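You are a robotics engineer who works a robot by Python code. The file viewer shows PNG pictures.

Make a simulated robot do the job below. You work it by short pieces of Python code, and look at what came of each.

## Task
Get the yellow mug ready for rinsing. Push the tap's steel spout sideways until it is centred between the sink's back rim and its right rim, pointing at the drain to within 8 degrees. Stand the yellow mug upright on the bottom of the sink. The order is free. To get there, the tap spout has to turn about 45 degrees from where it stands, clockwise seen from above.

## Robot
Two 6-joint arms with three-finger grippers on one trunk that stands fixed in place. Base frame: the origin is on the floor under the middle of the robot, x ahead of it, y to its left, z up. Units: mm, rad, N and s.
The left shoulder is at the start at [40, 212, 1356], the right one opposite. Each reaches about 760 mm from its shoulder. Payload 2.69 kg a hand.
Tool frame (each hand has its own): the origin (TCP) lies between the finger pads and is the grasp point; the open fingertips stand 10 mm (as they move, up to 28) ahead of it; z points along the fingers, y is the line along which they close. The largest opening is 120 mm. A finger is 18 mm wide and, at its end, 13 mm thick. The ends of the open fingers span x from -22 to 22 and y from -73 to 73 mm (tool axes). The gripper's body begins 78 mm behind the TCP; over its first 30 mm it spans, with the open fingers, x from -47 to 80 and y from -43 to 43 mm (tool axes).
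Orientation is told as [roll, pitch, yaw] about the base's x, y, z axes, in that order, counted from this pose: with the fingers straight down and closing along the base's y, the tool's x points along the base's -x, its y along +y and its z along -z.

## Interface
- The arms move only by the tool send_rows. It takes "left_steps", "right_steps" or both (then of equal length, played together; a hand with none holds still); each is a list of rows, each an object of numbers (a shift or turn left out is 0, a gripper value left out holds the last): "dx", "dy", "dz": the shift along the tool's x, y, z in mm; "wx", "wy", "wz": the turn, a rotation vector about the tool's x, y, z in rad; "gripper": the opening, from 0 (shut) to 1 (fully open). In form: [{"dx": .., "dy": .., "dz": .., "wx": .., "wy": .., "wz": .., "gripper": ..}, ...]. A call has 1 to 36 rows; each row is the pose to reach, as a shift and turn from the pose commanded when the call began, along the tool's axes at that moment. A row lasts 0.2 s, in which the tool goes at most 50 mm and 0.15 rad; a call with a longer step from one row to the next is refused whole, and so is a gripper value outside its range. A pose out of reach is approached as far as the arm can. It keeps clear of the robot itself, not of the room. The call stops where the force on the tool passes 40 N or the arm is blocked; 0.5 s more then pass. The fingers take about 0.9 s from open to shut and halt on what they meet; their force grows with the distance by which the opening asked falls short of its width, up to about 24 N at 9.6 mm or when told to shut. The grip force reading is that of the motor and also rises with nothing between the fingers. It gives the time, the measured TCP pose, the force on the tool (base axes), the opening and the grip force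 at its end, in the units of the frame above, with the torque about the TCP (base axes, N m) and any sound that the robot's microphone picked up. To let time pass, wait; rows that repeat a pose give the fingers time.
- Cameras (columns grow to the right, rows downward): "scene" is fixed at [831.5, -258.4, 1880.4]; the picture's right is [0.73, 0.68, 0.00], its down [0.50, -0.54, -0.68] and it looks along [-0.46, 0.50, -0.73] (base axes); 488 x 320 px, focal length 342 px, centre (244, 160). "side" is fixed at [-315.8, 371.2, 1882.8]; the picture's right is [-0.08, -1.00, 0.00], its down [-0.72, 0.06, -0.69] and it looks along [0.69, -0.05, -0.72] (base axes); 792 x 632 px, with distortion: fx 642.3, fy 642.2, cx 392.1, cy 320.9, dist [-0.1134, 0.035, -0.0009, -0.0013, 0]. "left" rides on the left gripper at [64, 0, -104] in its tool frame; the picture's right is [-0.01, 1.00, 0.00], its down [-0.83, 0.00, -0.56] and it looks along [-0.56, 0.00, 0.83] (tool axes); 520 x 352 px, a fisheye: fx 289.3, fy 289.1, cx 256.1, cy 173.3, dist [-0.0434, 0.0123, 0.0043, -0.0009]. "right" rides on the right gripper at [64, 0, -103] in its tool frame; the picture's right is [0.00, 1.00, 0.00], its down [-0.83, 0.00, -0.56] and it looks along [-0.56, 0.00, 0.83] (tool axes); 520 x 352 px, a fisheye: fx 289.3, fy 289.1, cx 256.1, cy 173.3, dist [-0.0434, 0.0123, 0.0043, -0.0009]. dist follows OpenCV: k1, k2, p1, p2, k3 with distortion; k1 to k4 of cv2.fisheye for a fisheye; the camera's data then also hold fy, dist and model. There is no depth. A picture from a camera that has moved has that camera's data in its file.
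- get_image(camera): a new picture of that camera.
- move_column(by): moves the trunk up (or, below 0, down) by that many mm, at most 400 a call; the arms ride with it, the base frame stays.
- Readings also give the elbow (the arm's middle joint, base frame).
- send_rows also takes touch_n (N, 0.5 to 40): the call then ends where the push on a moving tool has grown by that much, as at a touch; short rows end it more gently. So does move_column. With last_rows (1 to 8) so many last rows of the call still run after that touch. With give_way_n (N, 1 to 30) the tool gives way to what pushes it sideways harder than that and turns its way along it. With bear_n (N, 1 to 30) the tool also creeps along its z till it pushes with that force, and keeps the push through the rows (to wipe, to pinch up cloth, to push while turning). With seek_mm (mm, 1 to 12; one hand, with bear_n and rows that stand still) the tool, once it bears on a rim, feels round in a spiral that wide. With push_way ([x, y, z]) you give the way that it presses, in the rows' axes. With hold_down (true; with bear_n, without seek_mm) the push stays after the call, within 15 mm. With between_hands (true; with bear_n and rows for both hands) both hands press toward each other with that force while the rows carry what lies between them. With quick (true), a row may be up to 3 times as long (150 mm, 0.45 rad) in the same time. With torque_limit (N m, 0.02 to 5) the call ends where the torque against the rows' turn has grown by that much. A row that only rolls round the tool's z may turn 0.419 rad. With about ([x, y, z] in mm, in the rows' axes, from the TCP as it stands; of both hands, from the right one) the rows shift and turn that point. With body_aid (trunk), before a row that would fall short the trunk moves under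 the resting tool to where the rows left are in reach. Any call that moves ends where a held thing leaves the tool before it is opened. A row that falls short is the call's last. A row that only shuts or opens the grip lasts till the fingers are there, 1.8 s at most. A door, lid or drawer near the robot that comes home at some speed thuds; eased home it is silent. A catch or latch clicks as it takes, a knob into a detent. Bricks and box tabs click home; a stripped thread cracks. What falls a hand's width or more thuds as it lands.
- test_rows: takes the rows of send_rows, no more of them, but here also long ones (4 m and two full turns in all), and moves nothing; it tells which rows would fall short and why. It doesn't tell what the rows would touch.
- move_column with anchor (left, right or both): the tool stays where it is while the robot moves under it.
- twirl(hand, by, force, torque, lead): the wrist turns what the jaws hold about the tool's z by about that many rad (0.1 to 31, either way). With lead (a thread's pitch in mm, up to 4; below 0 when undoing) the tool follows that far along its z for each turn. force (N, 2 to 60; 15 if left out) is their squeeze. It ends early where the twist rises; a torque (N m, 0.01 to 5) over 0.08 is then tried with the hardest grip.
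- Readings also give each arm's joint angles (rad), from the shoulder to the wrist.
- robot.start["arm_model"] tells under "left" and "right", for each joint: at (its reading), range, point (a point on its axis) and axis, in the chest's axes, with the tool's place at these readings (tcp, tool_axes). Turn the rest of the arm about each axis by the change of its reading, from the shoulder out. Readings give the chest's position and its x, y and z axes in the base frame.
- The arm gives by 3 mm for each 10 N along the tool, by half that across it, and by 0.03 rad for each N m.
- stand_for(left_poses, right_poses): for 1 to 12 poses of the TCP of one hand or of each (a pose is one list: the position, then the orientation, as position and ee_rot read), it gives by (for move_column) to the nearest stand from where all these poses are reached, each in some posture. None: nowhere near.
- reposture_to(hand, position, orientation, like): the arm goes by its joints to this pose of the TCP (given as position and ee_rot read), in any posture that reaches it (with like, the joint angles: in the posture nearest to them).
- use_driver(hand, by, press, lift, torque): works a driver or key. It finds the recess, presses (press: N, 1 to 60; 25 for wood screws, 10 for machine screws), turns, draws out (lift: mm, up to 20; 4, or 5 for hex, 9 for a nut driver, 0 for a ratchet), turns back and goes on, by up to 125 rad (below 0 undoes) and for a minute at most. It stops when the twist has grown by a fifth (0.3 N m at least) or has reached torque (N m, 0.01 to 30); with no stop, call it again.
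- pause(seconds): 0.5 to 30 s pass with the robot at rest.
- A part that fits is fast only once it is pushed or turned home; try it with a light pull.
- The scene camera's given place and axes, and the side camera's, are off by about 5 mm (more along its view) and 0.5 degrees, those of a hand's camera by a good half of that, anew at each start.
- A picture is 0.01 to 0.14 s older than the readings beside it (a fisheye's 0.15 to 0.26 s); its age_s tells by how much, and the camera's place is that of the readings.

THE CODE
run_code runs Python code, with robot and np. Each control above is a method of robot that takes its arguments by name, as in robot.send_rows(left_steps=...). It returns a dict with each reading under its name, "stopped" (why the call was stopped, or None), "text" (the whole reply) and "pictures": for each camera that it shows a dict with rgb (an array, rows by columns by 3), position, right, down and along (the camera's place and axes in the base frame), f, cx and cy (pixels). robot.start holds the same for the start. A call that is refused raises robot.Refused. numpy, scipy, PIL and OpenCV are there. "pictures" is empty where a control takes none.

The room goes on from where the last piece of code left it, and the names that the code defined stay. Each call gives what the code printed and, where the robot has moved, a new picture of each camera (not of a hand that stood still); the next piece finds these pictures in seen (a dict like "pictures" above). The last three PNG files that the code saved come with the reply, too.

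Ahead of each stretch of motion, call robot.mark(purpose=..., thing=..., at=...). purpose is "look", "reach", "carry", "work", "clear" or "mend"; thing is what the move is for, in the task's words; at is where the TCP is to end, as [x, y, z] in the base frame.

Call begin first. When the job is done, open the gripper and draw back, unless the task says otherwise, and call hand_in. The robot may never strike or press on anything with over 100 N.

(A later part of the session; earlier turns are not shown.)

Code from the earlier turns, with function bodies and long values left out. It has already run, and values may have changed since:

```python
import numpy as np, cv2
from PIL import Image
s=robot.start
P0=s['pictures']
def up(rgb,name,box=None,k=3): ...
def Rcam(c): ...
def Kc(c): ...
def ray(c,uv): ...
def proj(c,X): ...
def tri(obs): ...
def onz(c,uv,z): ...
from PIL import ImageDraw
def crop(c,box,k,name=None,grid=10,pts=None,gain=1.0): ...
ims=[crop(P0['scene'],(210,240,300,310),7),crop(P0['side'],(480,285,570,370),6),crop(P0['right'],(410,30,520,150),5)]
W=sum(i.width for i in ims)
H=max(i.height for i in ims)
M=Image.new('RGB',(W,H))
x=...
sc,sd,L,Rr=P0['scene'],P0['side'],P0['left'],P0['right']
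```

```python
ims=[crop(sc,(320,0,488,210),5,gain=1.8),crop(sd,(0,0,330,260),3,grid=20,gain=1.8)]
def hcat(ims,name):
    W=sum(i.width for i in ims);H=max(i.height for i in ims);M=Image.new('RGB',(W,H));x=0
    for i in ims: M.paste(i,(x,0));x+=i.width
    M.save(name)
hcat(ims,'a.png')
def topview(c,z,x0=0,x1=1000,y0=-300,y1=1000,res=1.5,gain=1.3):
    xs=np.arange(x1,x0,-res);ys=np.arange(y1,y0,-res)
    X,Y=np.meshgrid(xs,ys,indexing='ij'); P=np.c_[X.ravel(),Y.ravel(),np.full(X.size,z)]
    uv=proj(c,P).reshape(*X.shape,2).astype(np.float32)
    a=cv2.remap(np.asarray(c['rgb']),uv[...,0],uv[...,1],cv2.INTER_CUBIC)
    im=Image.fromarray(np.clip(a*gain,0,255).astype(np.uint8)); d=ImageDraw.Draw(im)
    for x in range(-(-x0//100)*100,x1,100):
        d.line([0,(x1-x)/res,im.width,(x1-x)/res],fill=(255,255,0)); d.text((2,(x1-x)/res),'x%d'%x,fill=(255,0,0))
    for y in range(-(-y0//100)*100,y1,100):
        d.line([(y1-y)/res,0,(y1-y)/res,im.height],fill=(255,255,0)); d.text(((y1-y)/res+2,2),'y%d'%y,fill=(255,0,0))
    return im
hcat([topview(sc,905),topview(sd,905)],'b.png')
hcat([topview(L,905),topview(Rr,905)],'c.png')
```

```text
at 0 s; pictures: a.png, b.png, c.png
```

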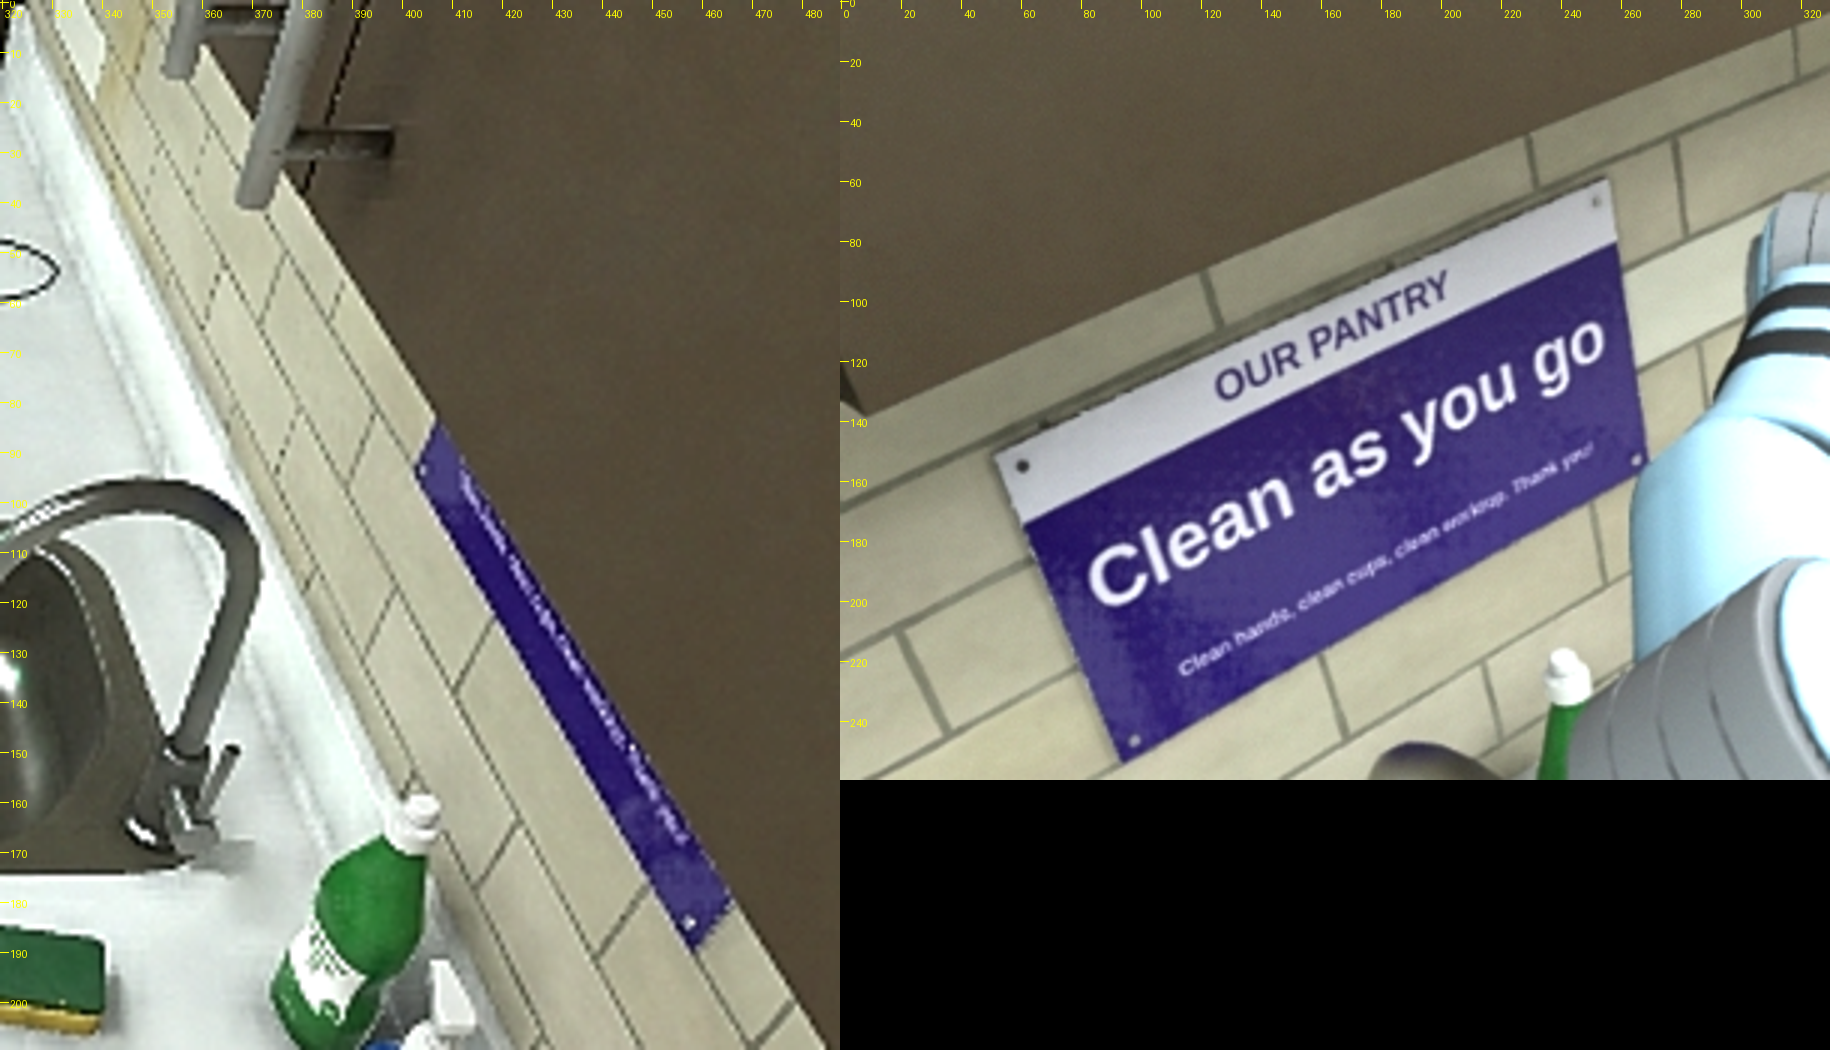

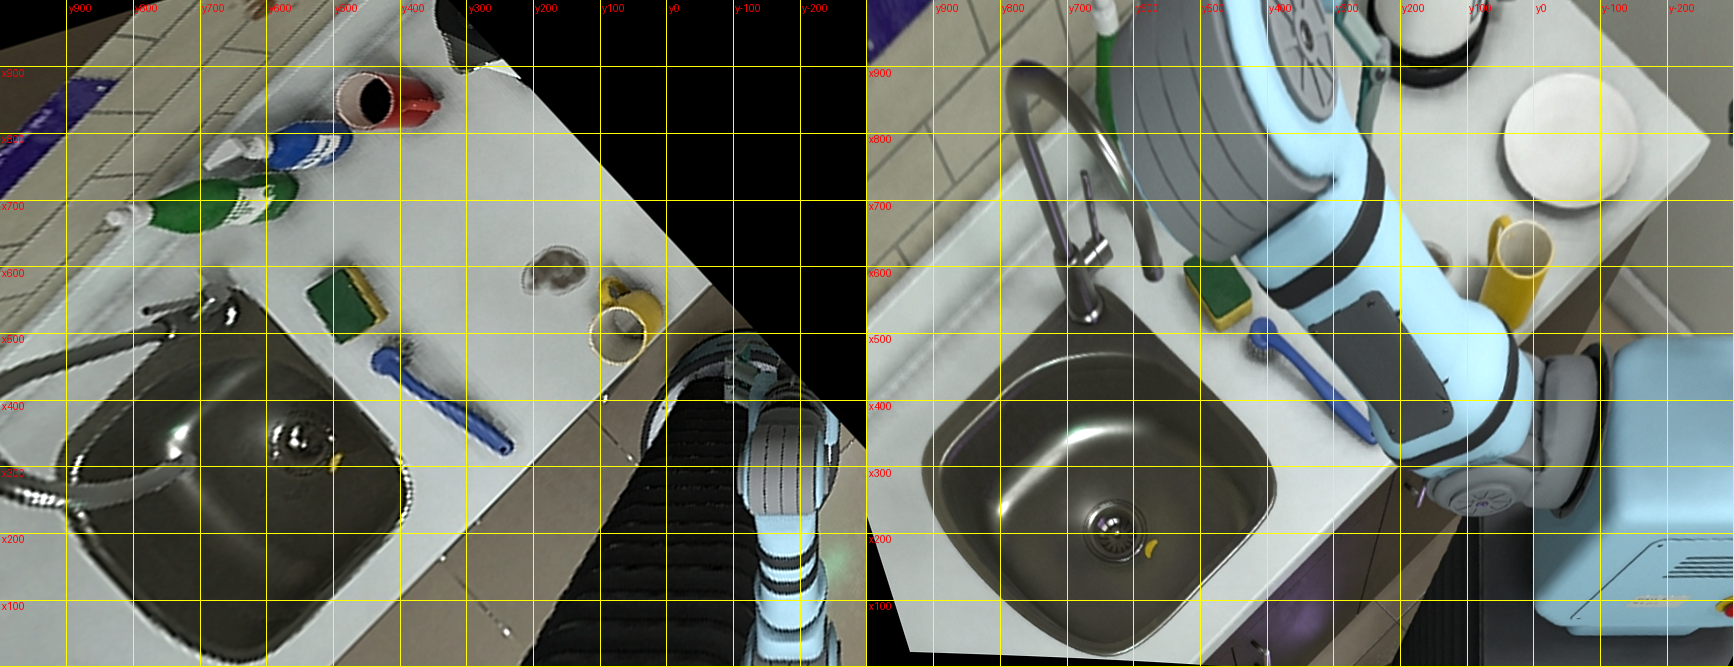

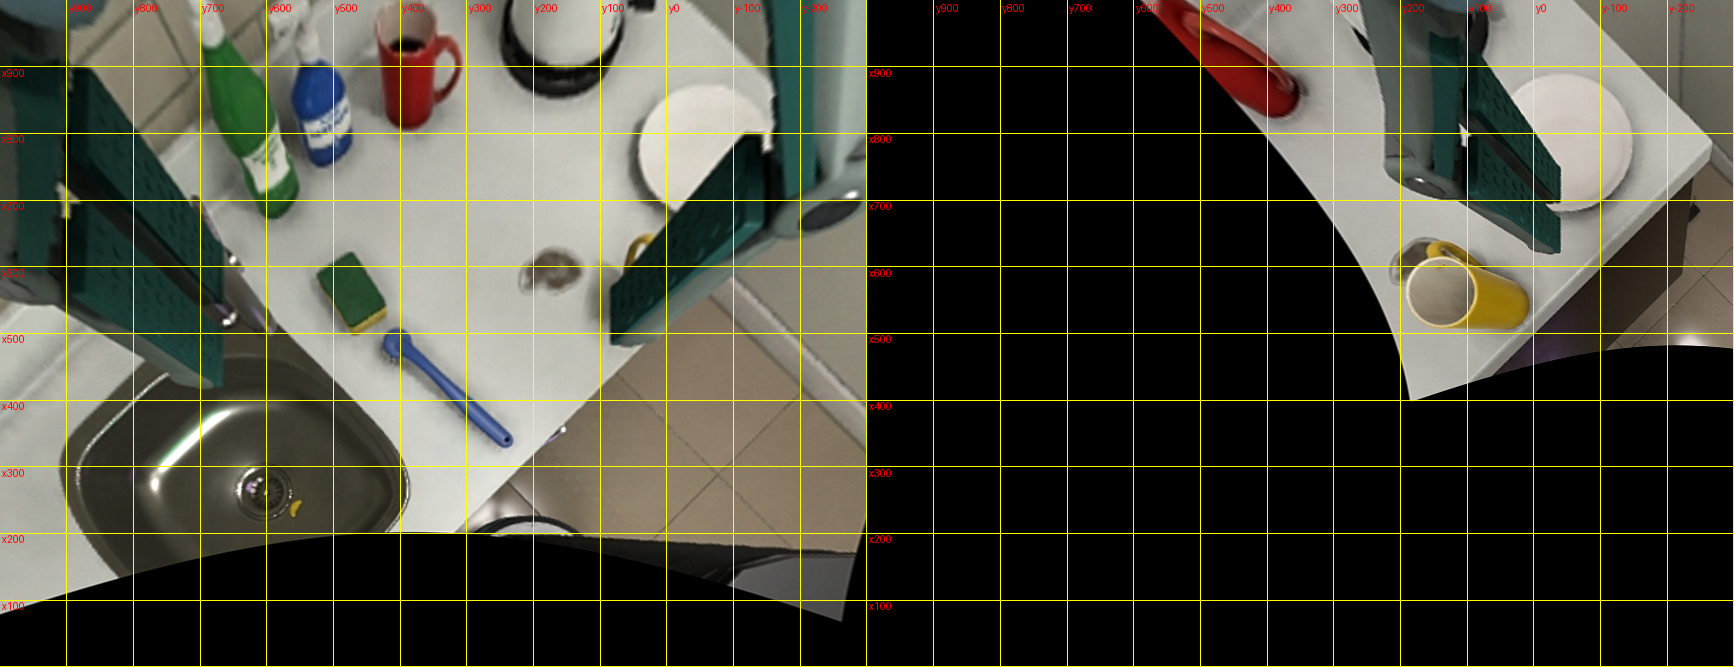

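```python
hcat([crop(sd,(480,220,640,310),6,gain=1.2),crop(Rr,(200,140,400,270),5,gain=1.3)],'a.png')
hcat([crop(L,(140,40,330,200),5,gain=1.2),crop(L,(220,190,380,300),6,gain=1.3)],'b.png')
hcat([crop(sc,(365,150,435,290),7,gain=1.2),crop(L,(430,220,520,352),6,gain=1.3),crop(sd,(270,320,370,400),7,gain=1.2)],'c.png')
```

```text
at 0 s; pictures: a.png, b.png, c.png
```

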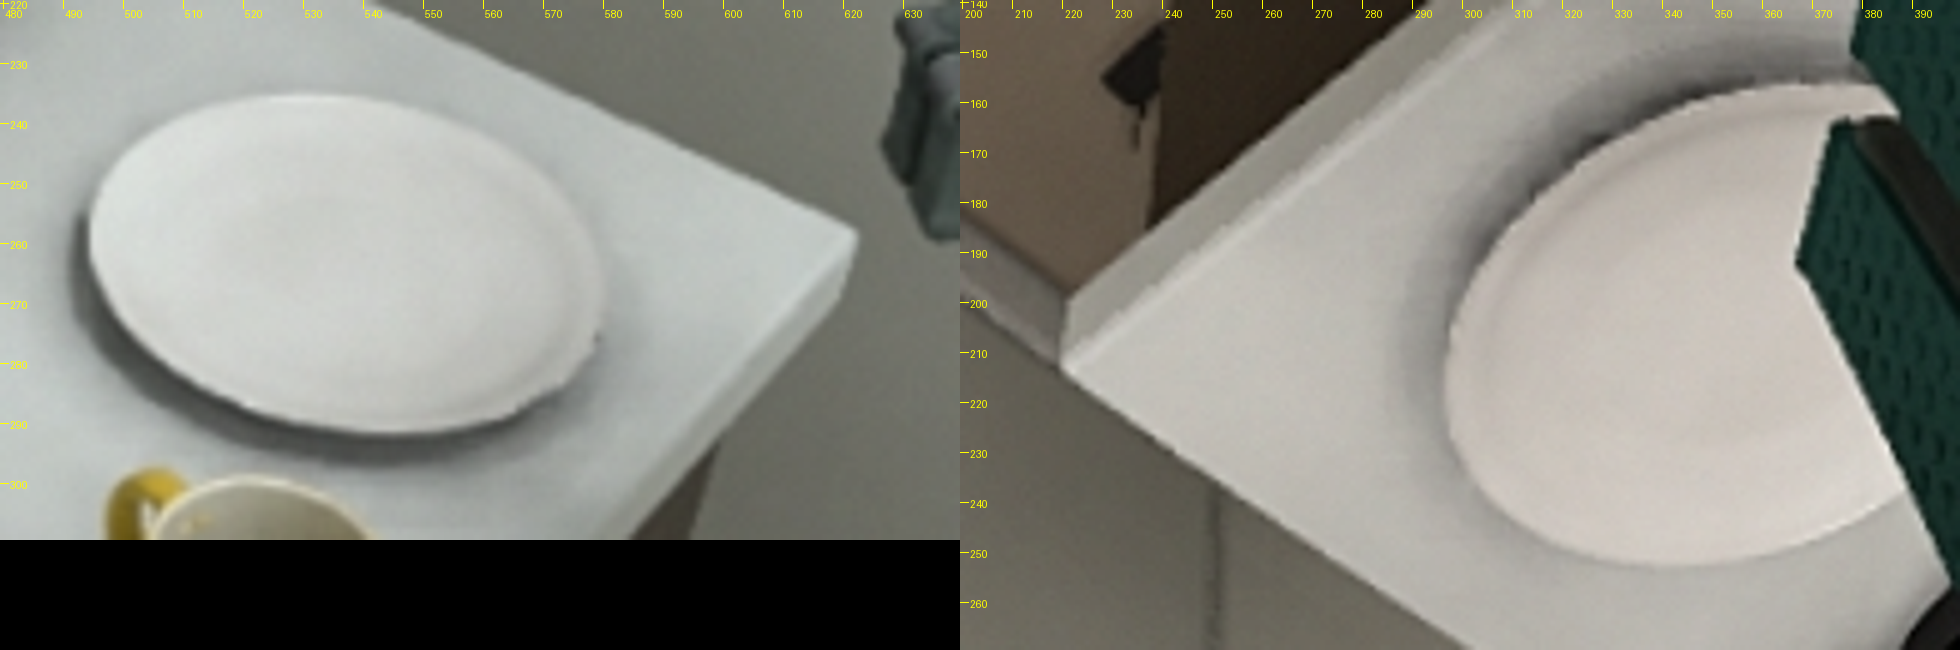

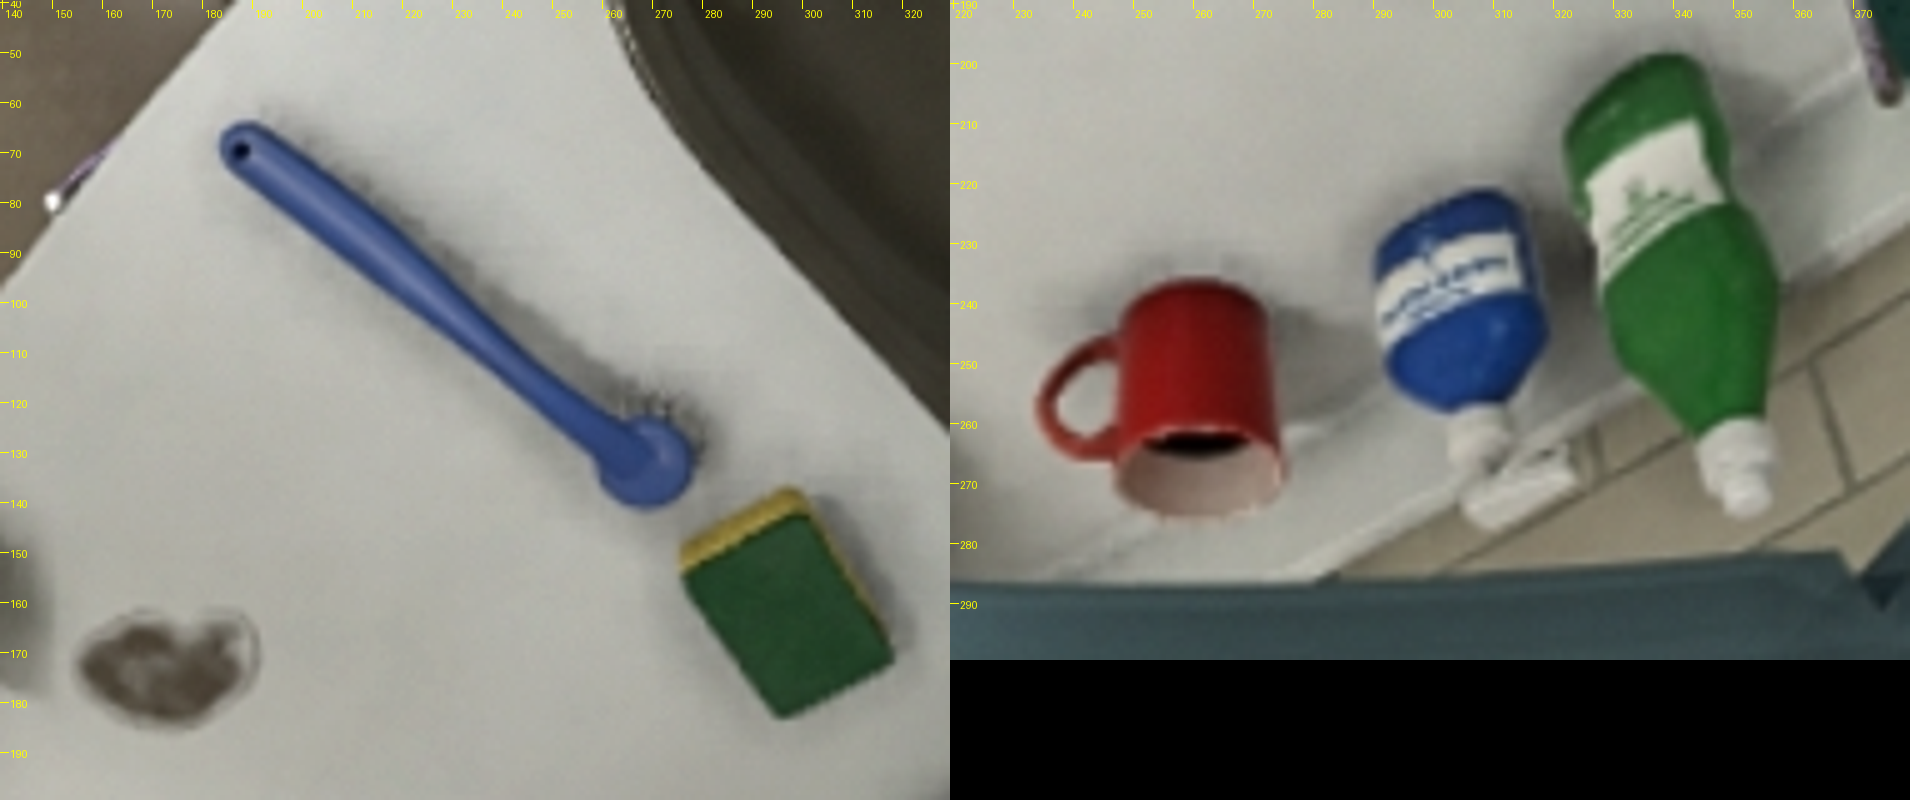

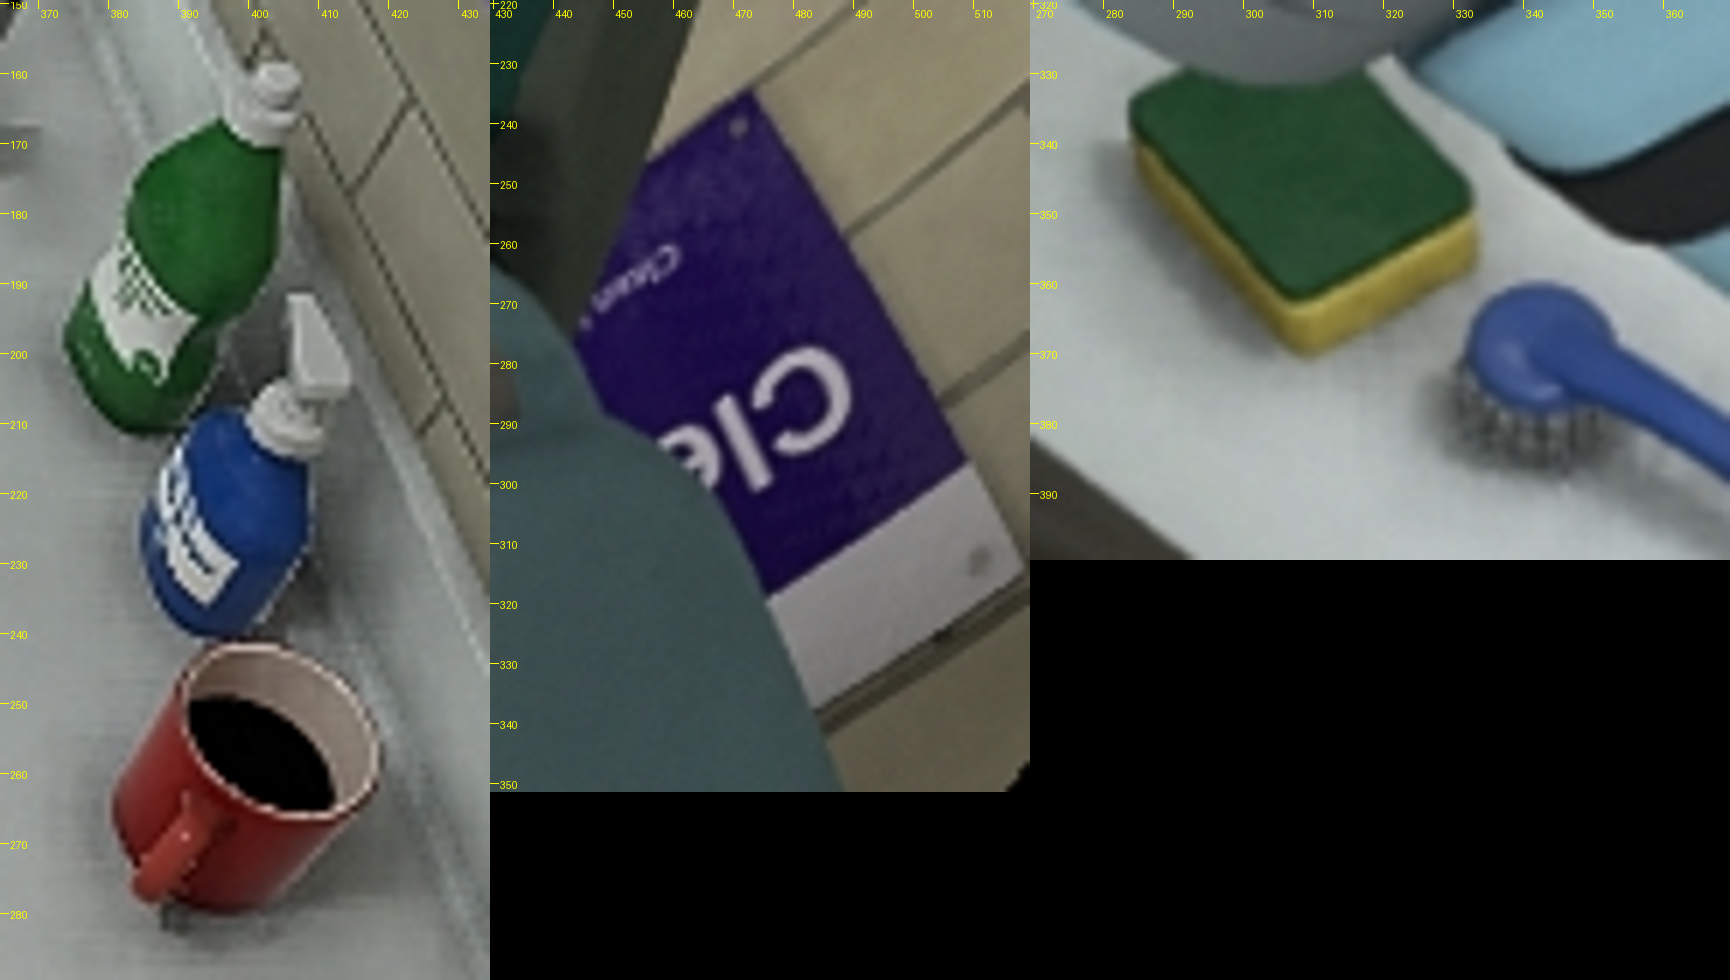

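```python
from scipy.optimize import least_squares
from scipy.spatial.transform import Rotation as Rot
OBS={
'mug':{'sc':(237.6,265.4),'sd':(523.7,313.2),'R':(484.0,91.0)},
'mugspeck':{'sd':(512,306.7),'R':(479.2,113.4)},
'drain':{'sc':(291.7,156.3),'sd':(215.0,514.5),'L':(367.4,35.5)},
'nozzle':{'sc':(310.5,130.5),'sd':(261.5,340)},
'lever':{'sc':(365.8,149.2),'sd':(219,293),'L':(376,205.5)},
'tapbody':{'sc':(356.5,149.3),'sd':(199.5,333)},
'hole':{'sc':(236.2,200.3),'L':(187.7,69.7)},
'head':{'sc':(297,191.5),'L':(268.7,132.3),'sd':(342.2,369)},
'sp1':{'sc':(313.7,184.3),'L':(299,142.3),'sd':(307.5,361.8)},
'sp2':{'sc':(312.5,198.7),'L':(276.3,154.7),'sd':(332.5,349)},
'sp3':{'sc':(340,187.7),'L':(318,171),'sd':(283.8,335)},
'sp4':{'sc':(340,202),'L':(296,183)},
'peel':{'sc':(277.4,159),'L':(348,22.3),'sd':(244.3,525.5)},
'green':{'sc':(404,160.3),'L':(351.7,272.7),'sd':(241.3,218.5)},
'red':{'sc':(404.5,254),'L':(261,268.3)},
'scr1':{'sc':(404,93.4),'sd':(97.7,246.3),'L':(471,240.3)},
'scr2':{'sc':(457.3,184),'sd':(265,152.7)},
'scr3':{'sd':(60.4,155),'L':(511,313)},
'corner':{'sd':(621.8,258.7),'R':(220,212.3)},
'corner2':{'sd':(619.3,269),'R':(221,199)},
}
C0={'sc':sc,'sd':sd,'L':L,'R':Rr}
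def adj(c,p):
    d=dict(c); Rm=Rot.from_rotvec(p[3:]).as_matrix()
    d['position']=c['position']+p[:3]
    for k in('right','down','along'): d[k]=Rm@c[k]
    return d
names=list(OBS); cn=list(C0)
X0=np.array([tri([(C0[c],uv) for c,uv in OBS[n].items()])[0] for n in names])
def res(x):
    cs={c:adj(C0[c],x[6*i:6*i+6]) for i,c in enumerate(cn)}; X=x[24:].reshape(-1,3); r=[]
    for j,n in enumerate(names):
        for c,uv in OBS[n].items(): r+=list((proj(cs[c],X[j])[0]-uv)/0.6)
    for i,c in enumerate(cn):
        k=1 if c in('sc','sd') else .6
        r+=list(x[6*i:6*i+3]/(4*k))+list(x[6*i+3:6*i+6]/(0.007*k))
    return np.array(r)
o=least_squares(res,np.r_[np.zeros(24),X0.ravel()],loss='soft_l1',x_scale='jac')
CP={c:o.x[6*i:6*i+6] for i,c in enumerate(cn)}; C={c:adj(C0[c],CP[c]) for c in cn}
for c in cn: print(c,CP[c][:3],np.degrees(CP[c][3:]).round(2).tolist())
PT=dict(zip(names,o.x[24:].reshape(-1,3)))
for n in names: print(n,PT[n],[ (proj(C[c],PT[n])[0]-uv).round(1).tolist() for c,uv in OBS[n].items()])
print('tapbase',tri([(C['sc'],(350.5,164)),(C['sd'],(208.7,361))]))
print('stain',tri([(C['sc'],(281.5,264)),(C['L'],(173.5,173))]))
# cupboard lower front edge: planes from two cameras
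def plane(c,a,b):
    o,d1=ray(c,a);_,d2=ray(c,b);n=np.cross(d1,d2);n/=np.linalg.norm(n);return n,n@o
n1,k1=plane(C['sc'],(360,10),(484,208))
for uv in [(9,138),(160,72),(329,4)]:
    o_,d=ray(C['sd'],uv); print('cupboard',o_+d*(k1-n1@o_)/(n1@d))
```

```text
sc [ 2.4  1.2 -2.2] [-0.05, -0.52, -0.12]
sd [ 0.7 -0.   0.5] [-0.02, 0.11, -0.14]
L [0.4 0.1 1.9] [0.0, -0.4, -0.03]
R [-1.8 -0.5 -1. ] [-0.12, 0.01, 0.21]
mug [540.1  43.3 992.2] [[0.3, -0.0], [0.0, -0.2], [-0.0, -0.1]]
mugspeck [572.   58.5 979.6] [[-0.1, -0.2], [-0.0, -0.1]]
drain [279.5 662.6 756.2] [[-0.8, 0.2], [0.1, 0.1], [0.3, 0.3]]
nozzle [ 419.   531.1 1089.7] [[-0.1, 0.1], [-0.0, -0.0]]
lever [ 588.7  628.7 1044.6] [[0.1, 0.0], [0.1, 0.0], [0.1, -0.0]]
tapbody [545.7 673.8 982.1] [[0.5, -0.3], [0.2, 0.2]]
hole [344.7 240.6 910.3] [[0.1, -0.0], [-0.1, -0.1]]
head [481.7 403.6 926.5] [[-0.1, 0.1], [-0.1, -0.0], [-0.1, -0.1]]
sp1 [505.6 470.3 925.9] [[-0.1, 0.1], [0.2, -0.0], [0.1, -0.1]]
sp2 [538.9 421.4 921.5] [[0.7, -0.2], [-0.2, -0.2], [0.0, -0.0]]
sp3 [581.3 520.1 925.4] [[-0.5, 0.2], [-0.1, 0.2], [-0.3, -0.0]]
sp4 [615.4 470.9 924. ] [[0.2, -0.1], [-0.1, -0.1]]
peel [249.4 603.3 763.9] [[0.1, -0.0], [-0.2, -0.1], [-0.1, -0.1]]
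green [ 718.7  585.  1119.6] [[-0.1, 0.2], [0.2, 0.3], [0.1, 0.2]]
red [860.4 389.7 988.8] [[-0.2, 0.1], [0.2, 0.2]]
scr1 [ 587.8  820.5 1174.5] [[-0.1, -0.1], [-0.1, 0.1], [-0.2, 0.2]]
scr2 [ 868.   540.3 1174.9] [[-0.0, 0.0], [-0.0, -0.0]]
scr3 [ 587.6  820.9 1361.1] [[0.0, -0.1], [0.0, -0.2]]
corner [ 788.  -267.6  900.6] [[0.1, 0.1], [0.0, 0.1]]
corner2 [ 786.2 -268.8  869.3] [[0.1, 0.1], [0.0, 0.1]]
tapbase (array([543.3, 671.8, 900.4]), [1.5, 1.5])
stain (array([603.4, 170.8, 896.2]), [1.2, 1.2])
cupboard [ 243.7  692.2 1581.9]
cupboard [ 369.   569.4 1581.5]
cupboard [ 560.9  383.8 1578.8]
at 0 s; pictures: none, as the robot has not moved
```

```python
def circ(c,r,z,n=60):
    a=np.linspace(0,2*np.pi,n,endpoint=False); return np.c_[c[0]+r*np.cos(a),c[1]+r*np.sin(a),np.full(n,z)]
# mug rim radius
for c,pts in [('sc',[(223.6,265),(252,265.5),(237.5,252),(237.5,279)]),('sd',[(503.7,310),(543.7,315.5),(521,298.5),(526,327.7)]),('R',[(460.3,97),(505.7,84),(487,58.7),(479,122.7)])]:
    print(c,[round(float(np.linalg.norm(onz(C[c],p,992.2)[:2]-PT['mug'][:2])),1) for p in pts])
print('handle',tri([(C['sc'],(261.5,277)),(C['sd'],(499.5,304)),(C['R'],(473,133))]))
MUG=np.array([540.1,43.3])
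def mugpts(c,ha=27,r=40,z0=900,z1=992.2):
    h=np.radians(ha); t=np.linspace(-np.pi/2,np.pi/2,15)
    H=np.c_[c[0]+(r+30*np.cos(t))*np.cos(h),c[1]+(r+30*np.cos(t))*np.sin(h),(z0+z1)/2+3+30*np.sin(t)]
    return circ(c,r,z1),circ(c,r,z0),H
a,b,h=mugpts(MUG)
pp=lambda c:[('red',proj(c,a)),('cyan',proj(c,b)),('blue',proj(c,h))]
hcat([crop(C['sc'],(210,240,300,310),7,pts=pp(C['sc'])),crop(C['sd'],(480,285,570,370),6,pts=pp(C['sd'])),crop(C['R'],(410,30,520,150),5,pts=pp(C['R']))],'a.png')
# spout centre line fit
ssc=[(357.7,145),(361,135),(365,124),(368,113),(365.7,105),(358,99.7),(348,98.3),(338,100),(328,104),(319,111),(313.3,120),(311,129)]
ssd=[(198.3,328),(192.5,310),(187,293),(182,275),(181.3,262),(186,255),(192,253.3),(203,256),(215,264),(228,276.5),(241,293),(252,310),(258.5,326),(261,337)]
def spout(p,n=200):
    x,y,az,Rr_,zc,zb=p; d=np.array([np.cos(az),np.sin(az)])
    t=np.linspace(0,np.pi,n); rr=np.r_[np.zeros(n//2),Rr_*(1-np.cos(t)),np.full(n//4,2*Rr_)]
    zz=np.r_[np.linspace(982,zc,n//2),zc+Rr_*np.sin(t),np.linspace(zc,zb,n//4)]
    return np.c_[x+rr*d[0],y+rr*d[1],zz]
def rs(p):
    S=spout(np.r_[p,1080],1200); r=[]
    for c,pts in(('sc',ssc),('sd',ssd)):
        uv=proj(C[c],S)
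        for q in pts:
            i=np.argmin(np.linalg.norm(uv-q,axis=1)); i=min(max(i,2),len(uv)-3); t=uv[i+2]-uv[i-2]; t/=np.linalg.norm(t); e=uv[i]-q; r.append(t[0]*e[1]-t[1]*e[0])
    return r
o=least_squares(rs,[545,673,np.radians(228),95,1120],diff_step=1e-4,x_scale=[1,1,.01,1,1]); SP=o.x
print(SP,np.degrees(SP[2]),np.round(o.fun,1))
S=spout(np.r_[SP,1088],60)
hcat([crop(C['sc'],(295,85,385,180),7,gain=1.3,pts=[('red',proj(C['sc'],S))]),crop(C['sd'],(165,235,285,380),5,gain=1.3,pts=[('red',proj(C['sd'],S))]),crop(C['L'],(330,120,420,230),6,gain=1.3,pts=[('red',proj(C['L'],S))])],'b.png')
def tv(c,z,g=1.8): return topview(c,z,0,600,350,950,1.0,g)
im=Image.new('RGB',(1800,1200))
for i,c in enumerate(['sc','sd','L']):
    im.paste(tv(C[c],901),(600*i,0)); im.paste(tv(C[c],761,2.2),(600*i,600))
im.save('c.png')
```

```text
sc [39.1, 38.8, 39.8, 38.5]
sd [39.5, 39.1, 40.8, 39.5]
R [38.3, 40.2, 38.0, 40.2]
handle (array([602.9,  74.9, 961.2]), [2.0, 2.6, 3.8])
[ 544.2  673.     4.    94.1 1124.9] 228.52004689885422 [ 0.2  0.4  0.3  0.1 -0.4 -0.2  0.1  0.4  0.2  0.2  0.2 -0.  -0.1  0.
  0.2 -0.2 -0.1  0.   0.4  0.6  0.  -0.6 -1.1 -0.3  0.6  0.7]
at 0 s; pictures: a.png, b.png, c.png
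```

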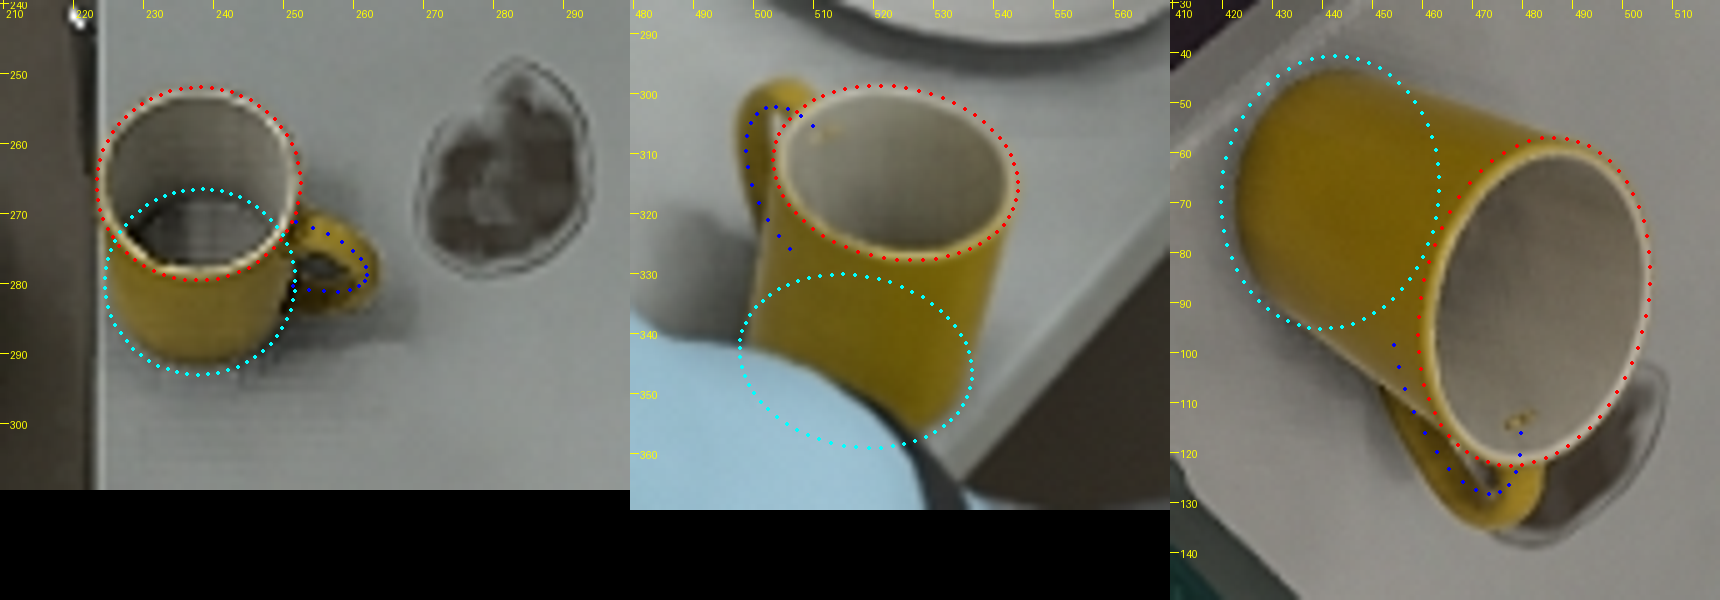

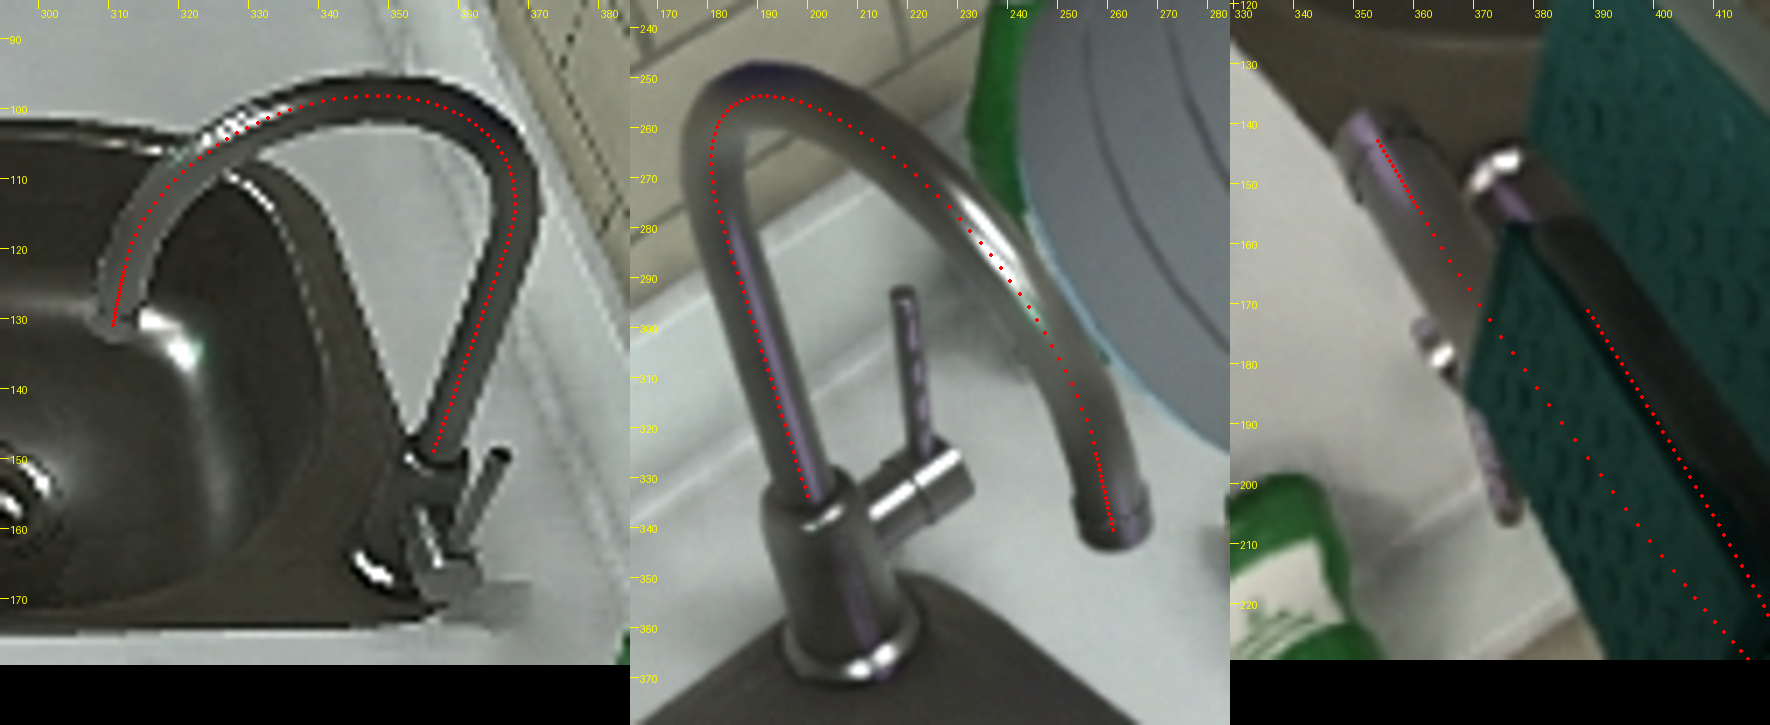

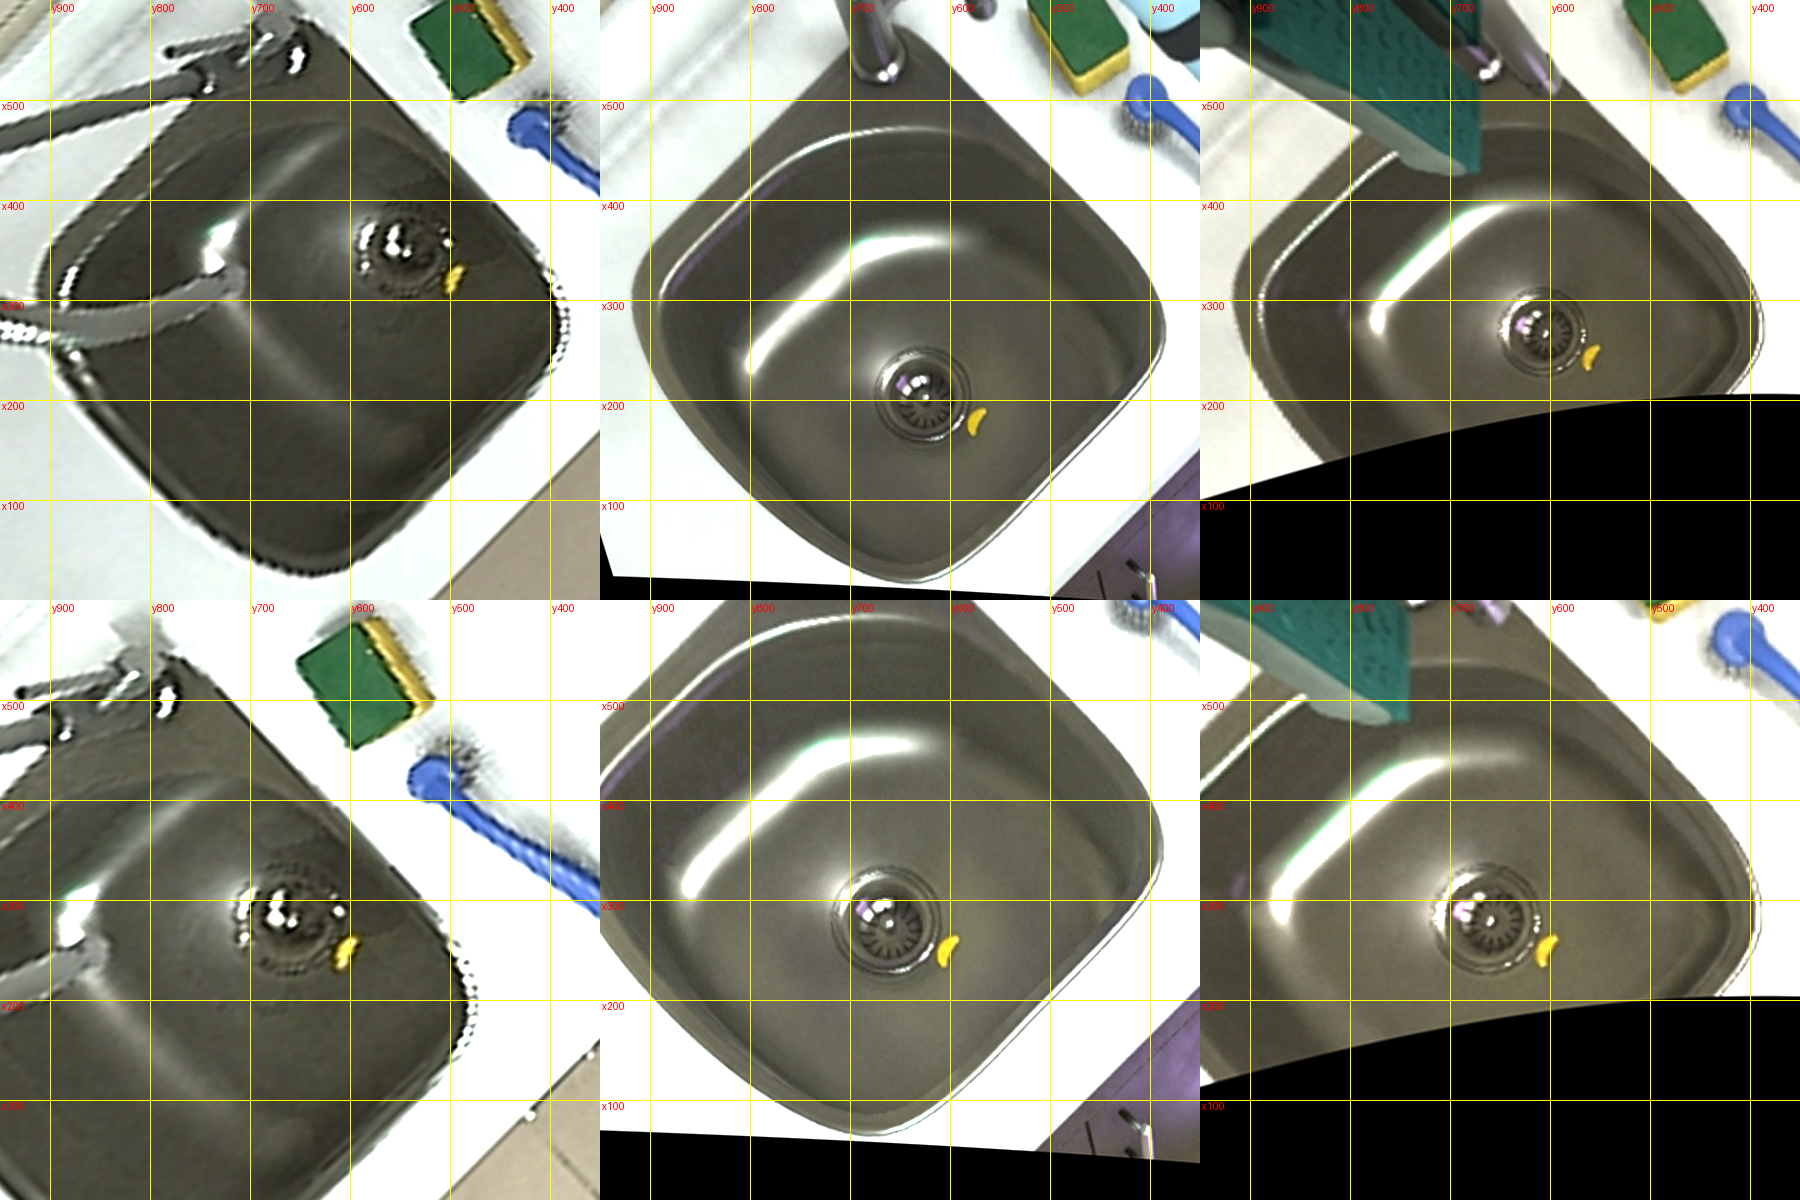

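```python
AM=robot.start['arm_model']['left']
CH=np.array(robot.start['chest position'])
JI=[0,1,3,4,5,6]; RNG=np.array(AM['range'])
def fk(q,ch=None):
    ch=CH if ch is None else ch
    Rm=np.eye(3);t=np.zeros(3);pts=[]
    for i in range(7):
        p=np.array(AM['point'][i]);pts.append(Rm@p+t+ch)
        if i==2: continue
        a=np.array(AM['axis'][i]);Ri=Rot.from_rotvec(a/np.linalg.norm(a)*(q[i]-AM['at'][i])).as_matrix()
        t=Rm@(p-Ri@p)+t;Rm=Rm@Ri
    return Rm@np.array(AM['tcp'])+t+ch,Rm@np.array(AM['tool_axes']).T,np.array(pts)
R0=np.diag([-1.,1,-1])
def Rrpy(e): return Rot.from_euler('xyz',e).as_matrix()@R0
def rpy(Rm): return Rot.from_matrix(Rm@R0.T).as_euler('xyz')
def ori(az,tilt): return Rrpy([0,-np.radians(tilt),np.radians(az)])
print(ori(0,30))
def ik(p,Rm,q0,ch=None):
    def f(x):
        q=np.zeros(7);q[JI]=x;a,b,_=fk(q,ch)
        return np.r_[a-p,200*Rot.from_matrix(b@Rm.T).as_rotvec()]
    lo,hi=RNG[JI].T
    o=least_squares(f,np.clip(np.array(q0)[JI],lo+1e-4,hi-1e-4),bounds=(lo,hi));q=np.zeros(7);q[JI]=o.x
    return q,np.linalg.norm(o.fun)
rng=np.random.default_rng(0)
def allik(p,Rm,n=14):
    out=[]
    for k in range(n):
        q,e=ik(np.array(p,float),Rm,rng.uniform(RNG[:,0],RNG[:,1]))
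        if e<1 and not any(np.abs(q-r).max()<.05 for r in out): out.append(q)
    return out
np.set_printoptions(precision=2,suppress=True)
for n,p,az,t in [('push0',(456,537,1185),45,20),('push1',(386,645,1185),2,20),('pregrasp',(520,43,1060),0,12),('grasp',(540,43,968),0,12),('grasp',(540,43,968),10,15),('over',(305,552,1010),0,12),('over',(305,552,1010),30,12),('place',(305,552,828),0,12),('place',(305,552,828),30,12)]:
    print(n,p,az,t)
    for q in allik(p,ori(az,t)): print('    ',q,'elbow',fk(q)[2][3].round())
```

```text
[[-0.9  0.   0.5]
 [ 0.   1.   0. ]
 [-0.5  0.  -0.9]]
push0 (456, 537, 1185) 45 20
     [ 0.9   0.8   0.    1.33 -2.7   1.98 -2.69] elbow [ 216.  423. 1253.]
     [ 0.9   0.8   0.    1.33  0.44 -1.98  0.45] elbow [ 216.  423. 1253.]
     [-0.71  2.34  0.    1.33 -0.96  0.77 -2.39] elbow [ 194.  423. 1494.]
     [-0.71  2.34  0.    1.33  2.18 -0.77  0.75] elbow [ 194.  423. 1494.]
push1 (386, 645, 1185) 2 20
     [ 0.95  1.14  0.    0.83  0.86 -1.75 -0.64] elbow [ 157.  478. 1309.]
     [-0.7   2.01  0.    0.83  2.58 -1.04 -0.75] elbow [ 141.  477. 1435.]
     [-0.7   2.01  0.    0.83 -0.56  1.04  2.4 ] elbow [ 141.  477. 1435.]
     [ 0.95  1.14  0.    0.83 -2.29  1.75  2.5 ] elbow [ 157.  478. 1309.]
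pregrasp (520, 43, 1060) 0 12
grasp (540, 43, 968) 0 12
     [ 0.84 -0.36  0.    0.77 -0.29 -1.43  0.26] elbow [ 263.  110. 1195.]
     [ 0.84 -0.36  0.    0.77  2.85  1.43 -2.89] elbow [ 263.  110. 1195.]
grasp (540, 43, 968) 10 15
     [ 0.79 -0.39  0.    0.83 -0.38 -1.42  0.44] elbow [ 253.  102. 1187.]
     [ 0.79 -0.39  0.    0.83  2.76  1.42 -2.71] elbow [ 253.  101. 1187.]
over (305, 552, 1010) 0 12
over (305, 552, 1010) 30 12
place (305, 552, 828) 0 12
     [ 0.12  0.79  0.    0.79  1.01 -0.98 -0.64] elbow [  93.  419. 1156.]
     [ 0.12  0.79  0.    0.8  -2.13  0.98  2.5 ] elbow [  93.  419. 1156.]
place (305, 552, 828) 30 12
     [ 0.07  0.77  0.    0.94  0.83 -0.98  0.07] elbow [  82.  415. 1149.]
at 0 s; pictures: none, as the robot has not moved
```

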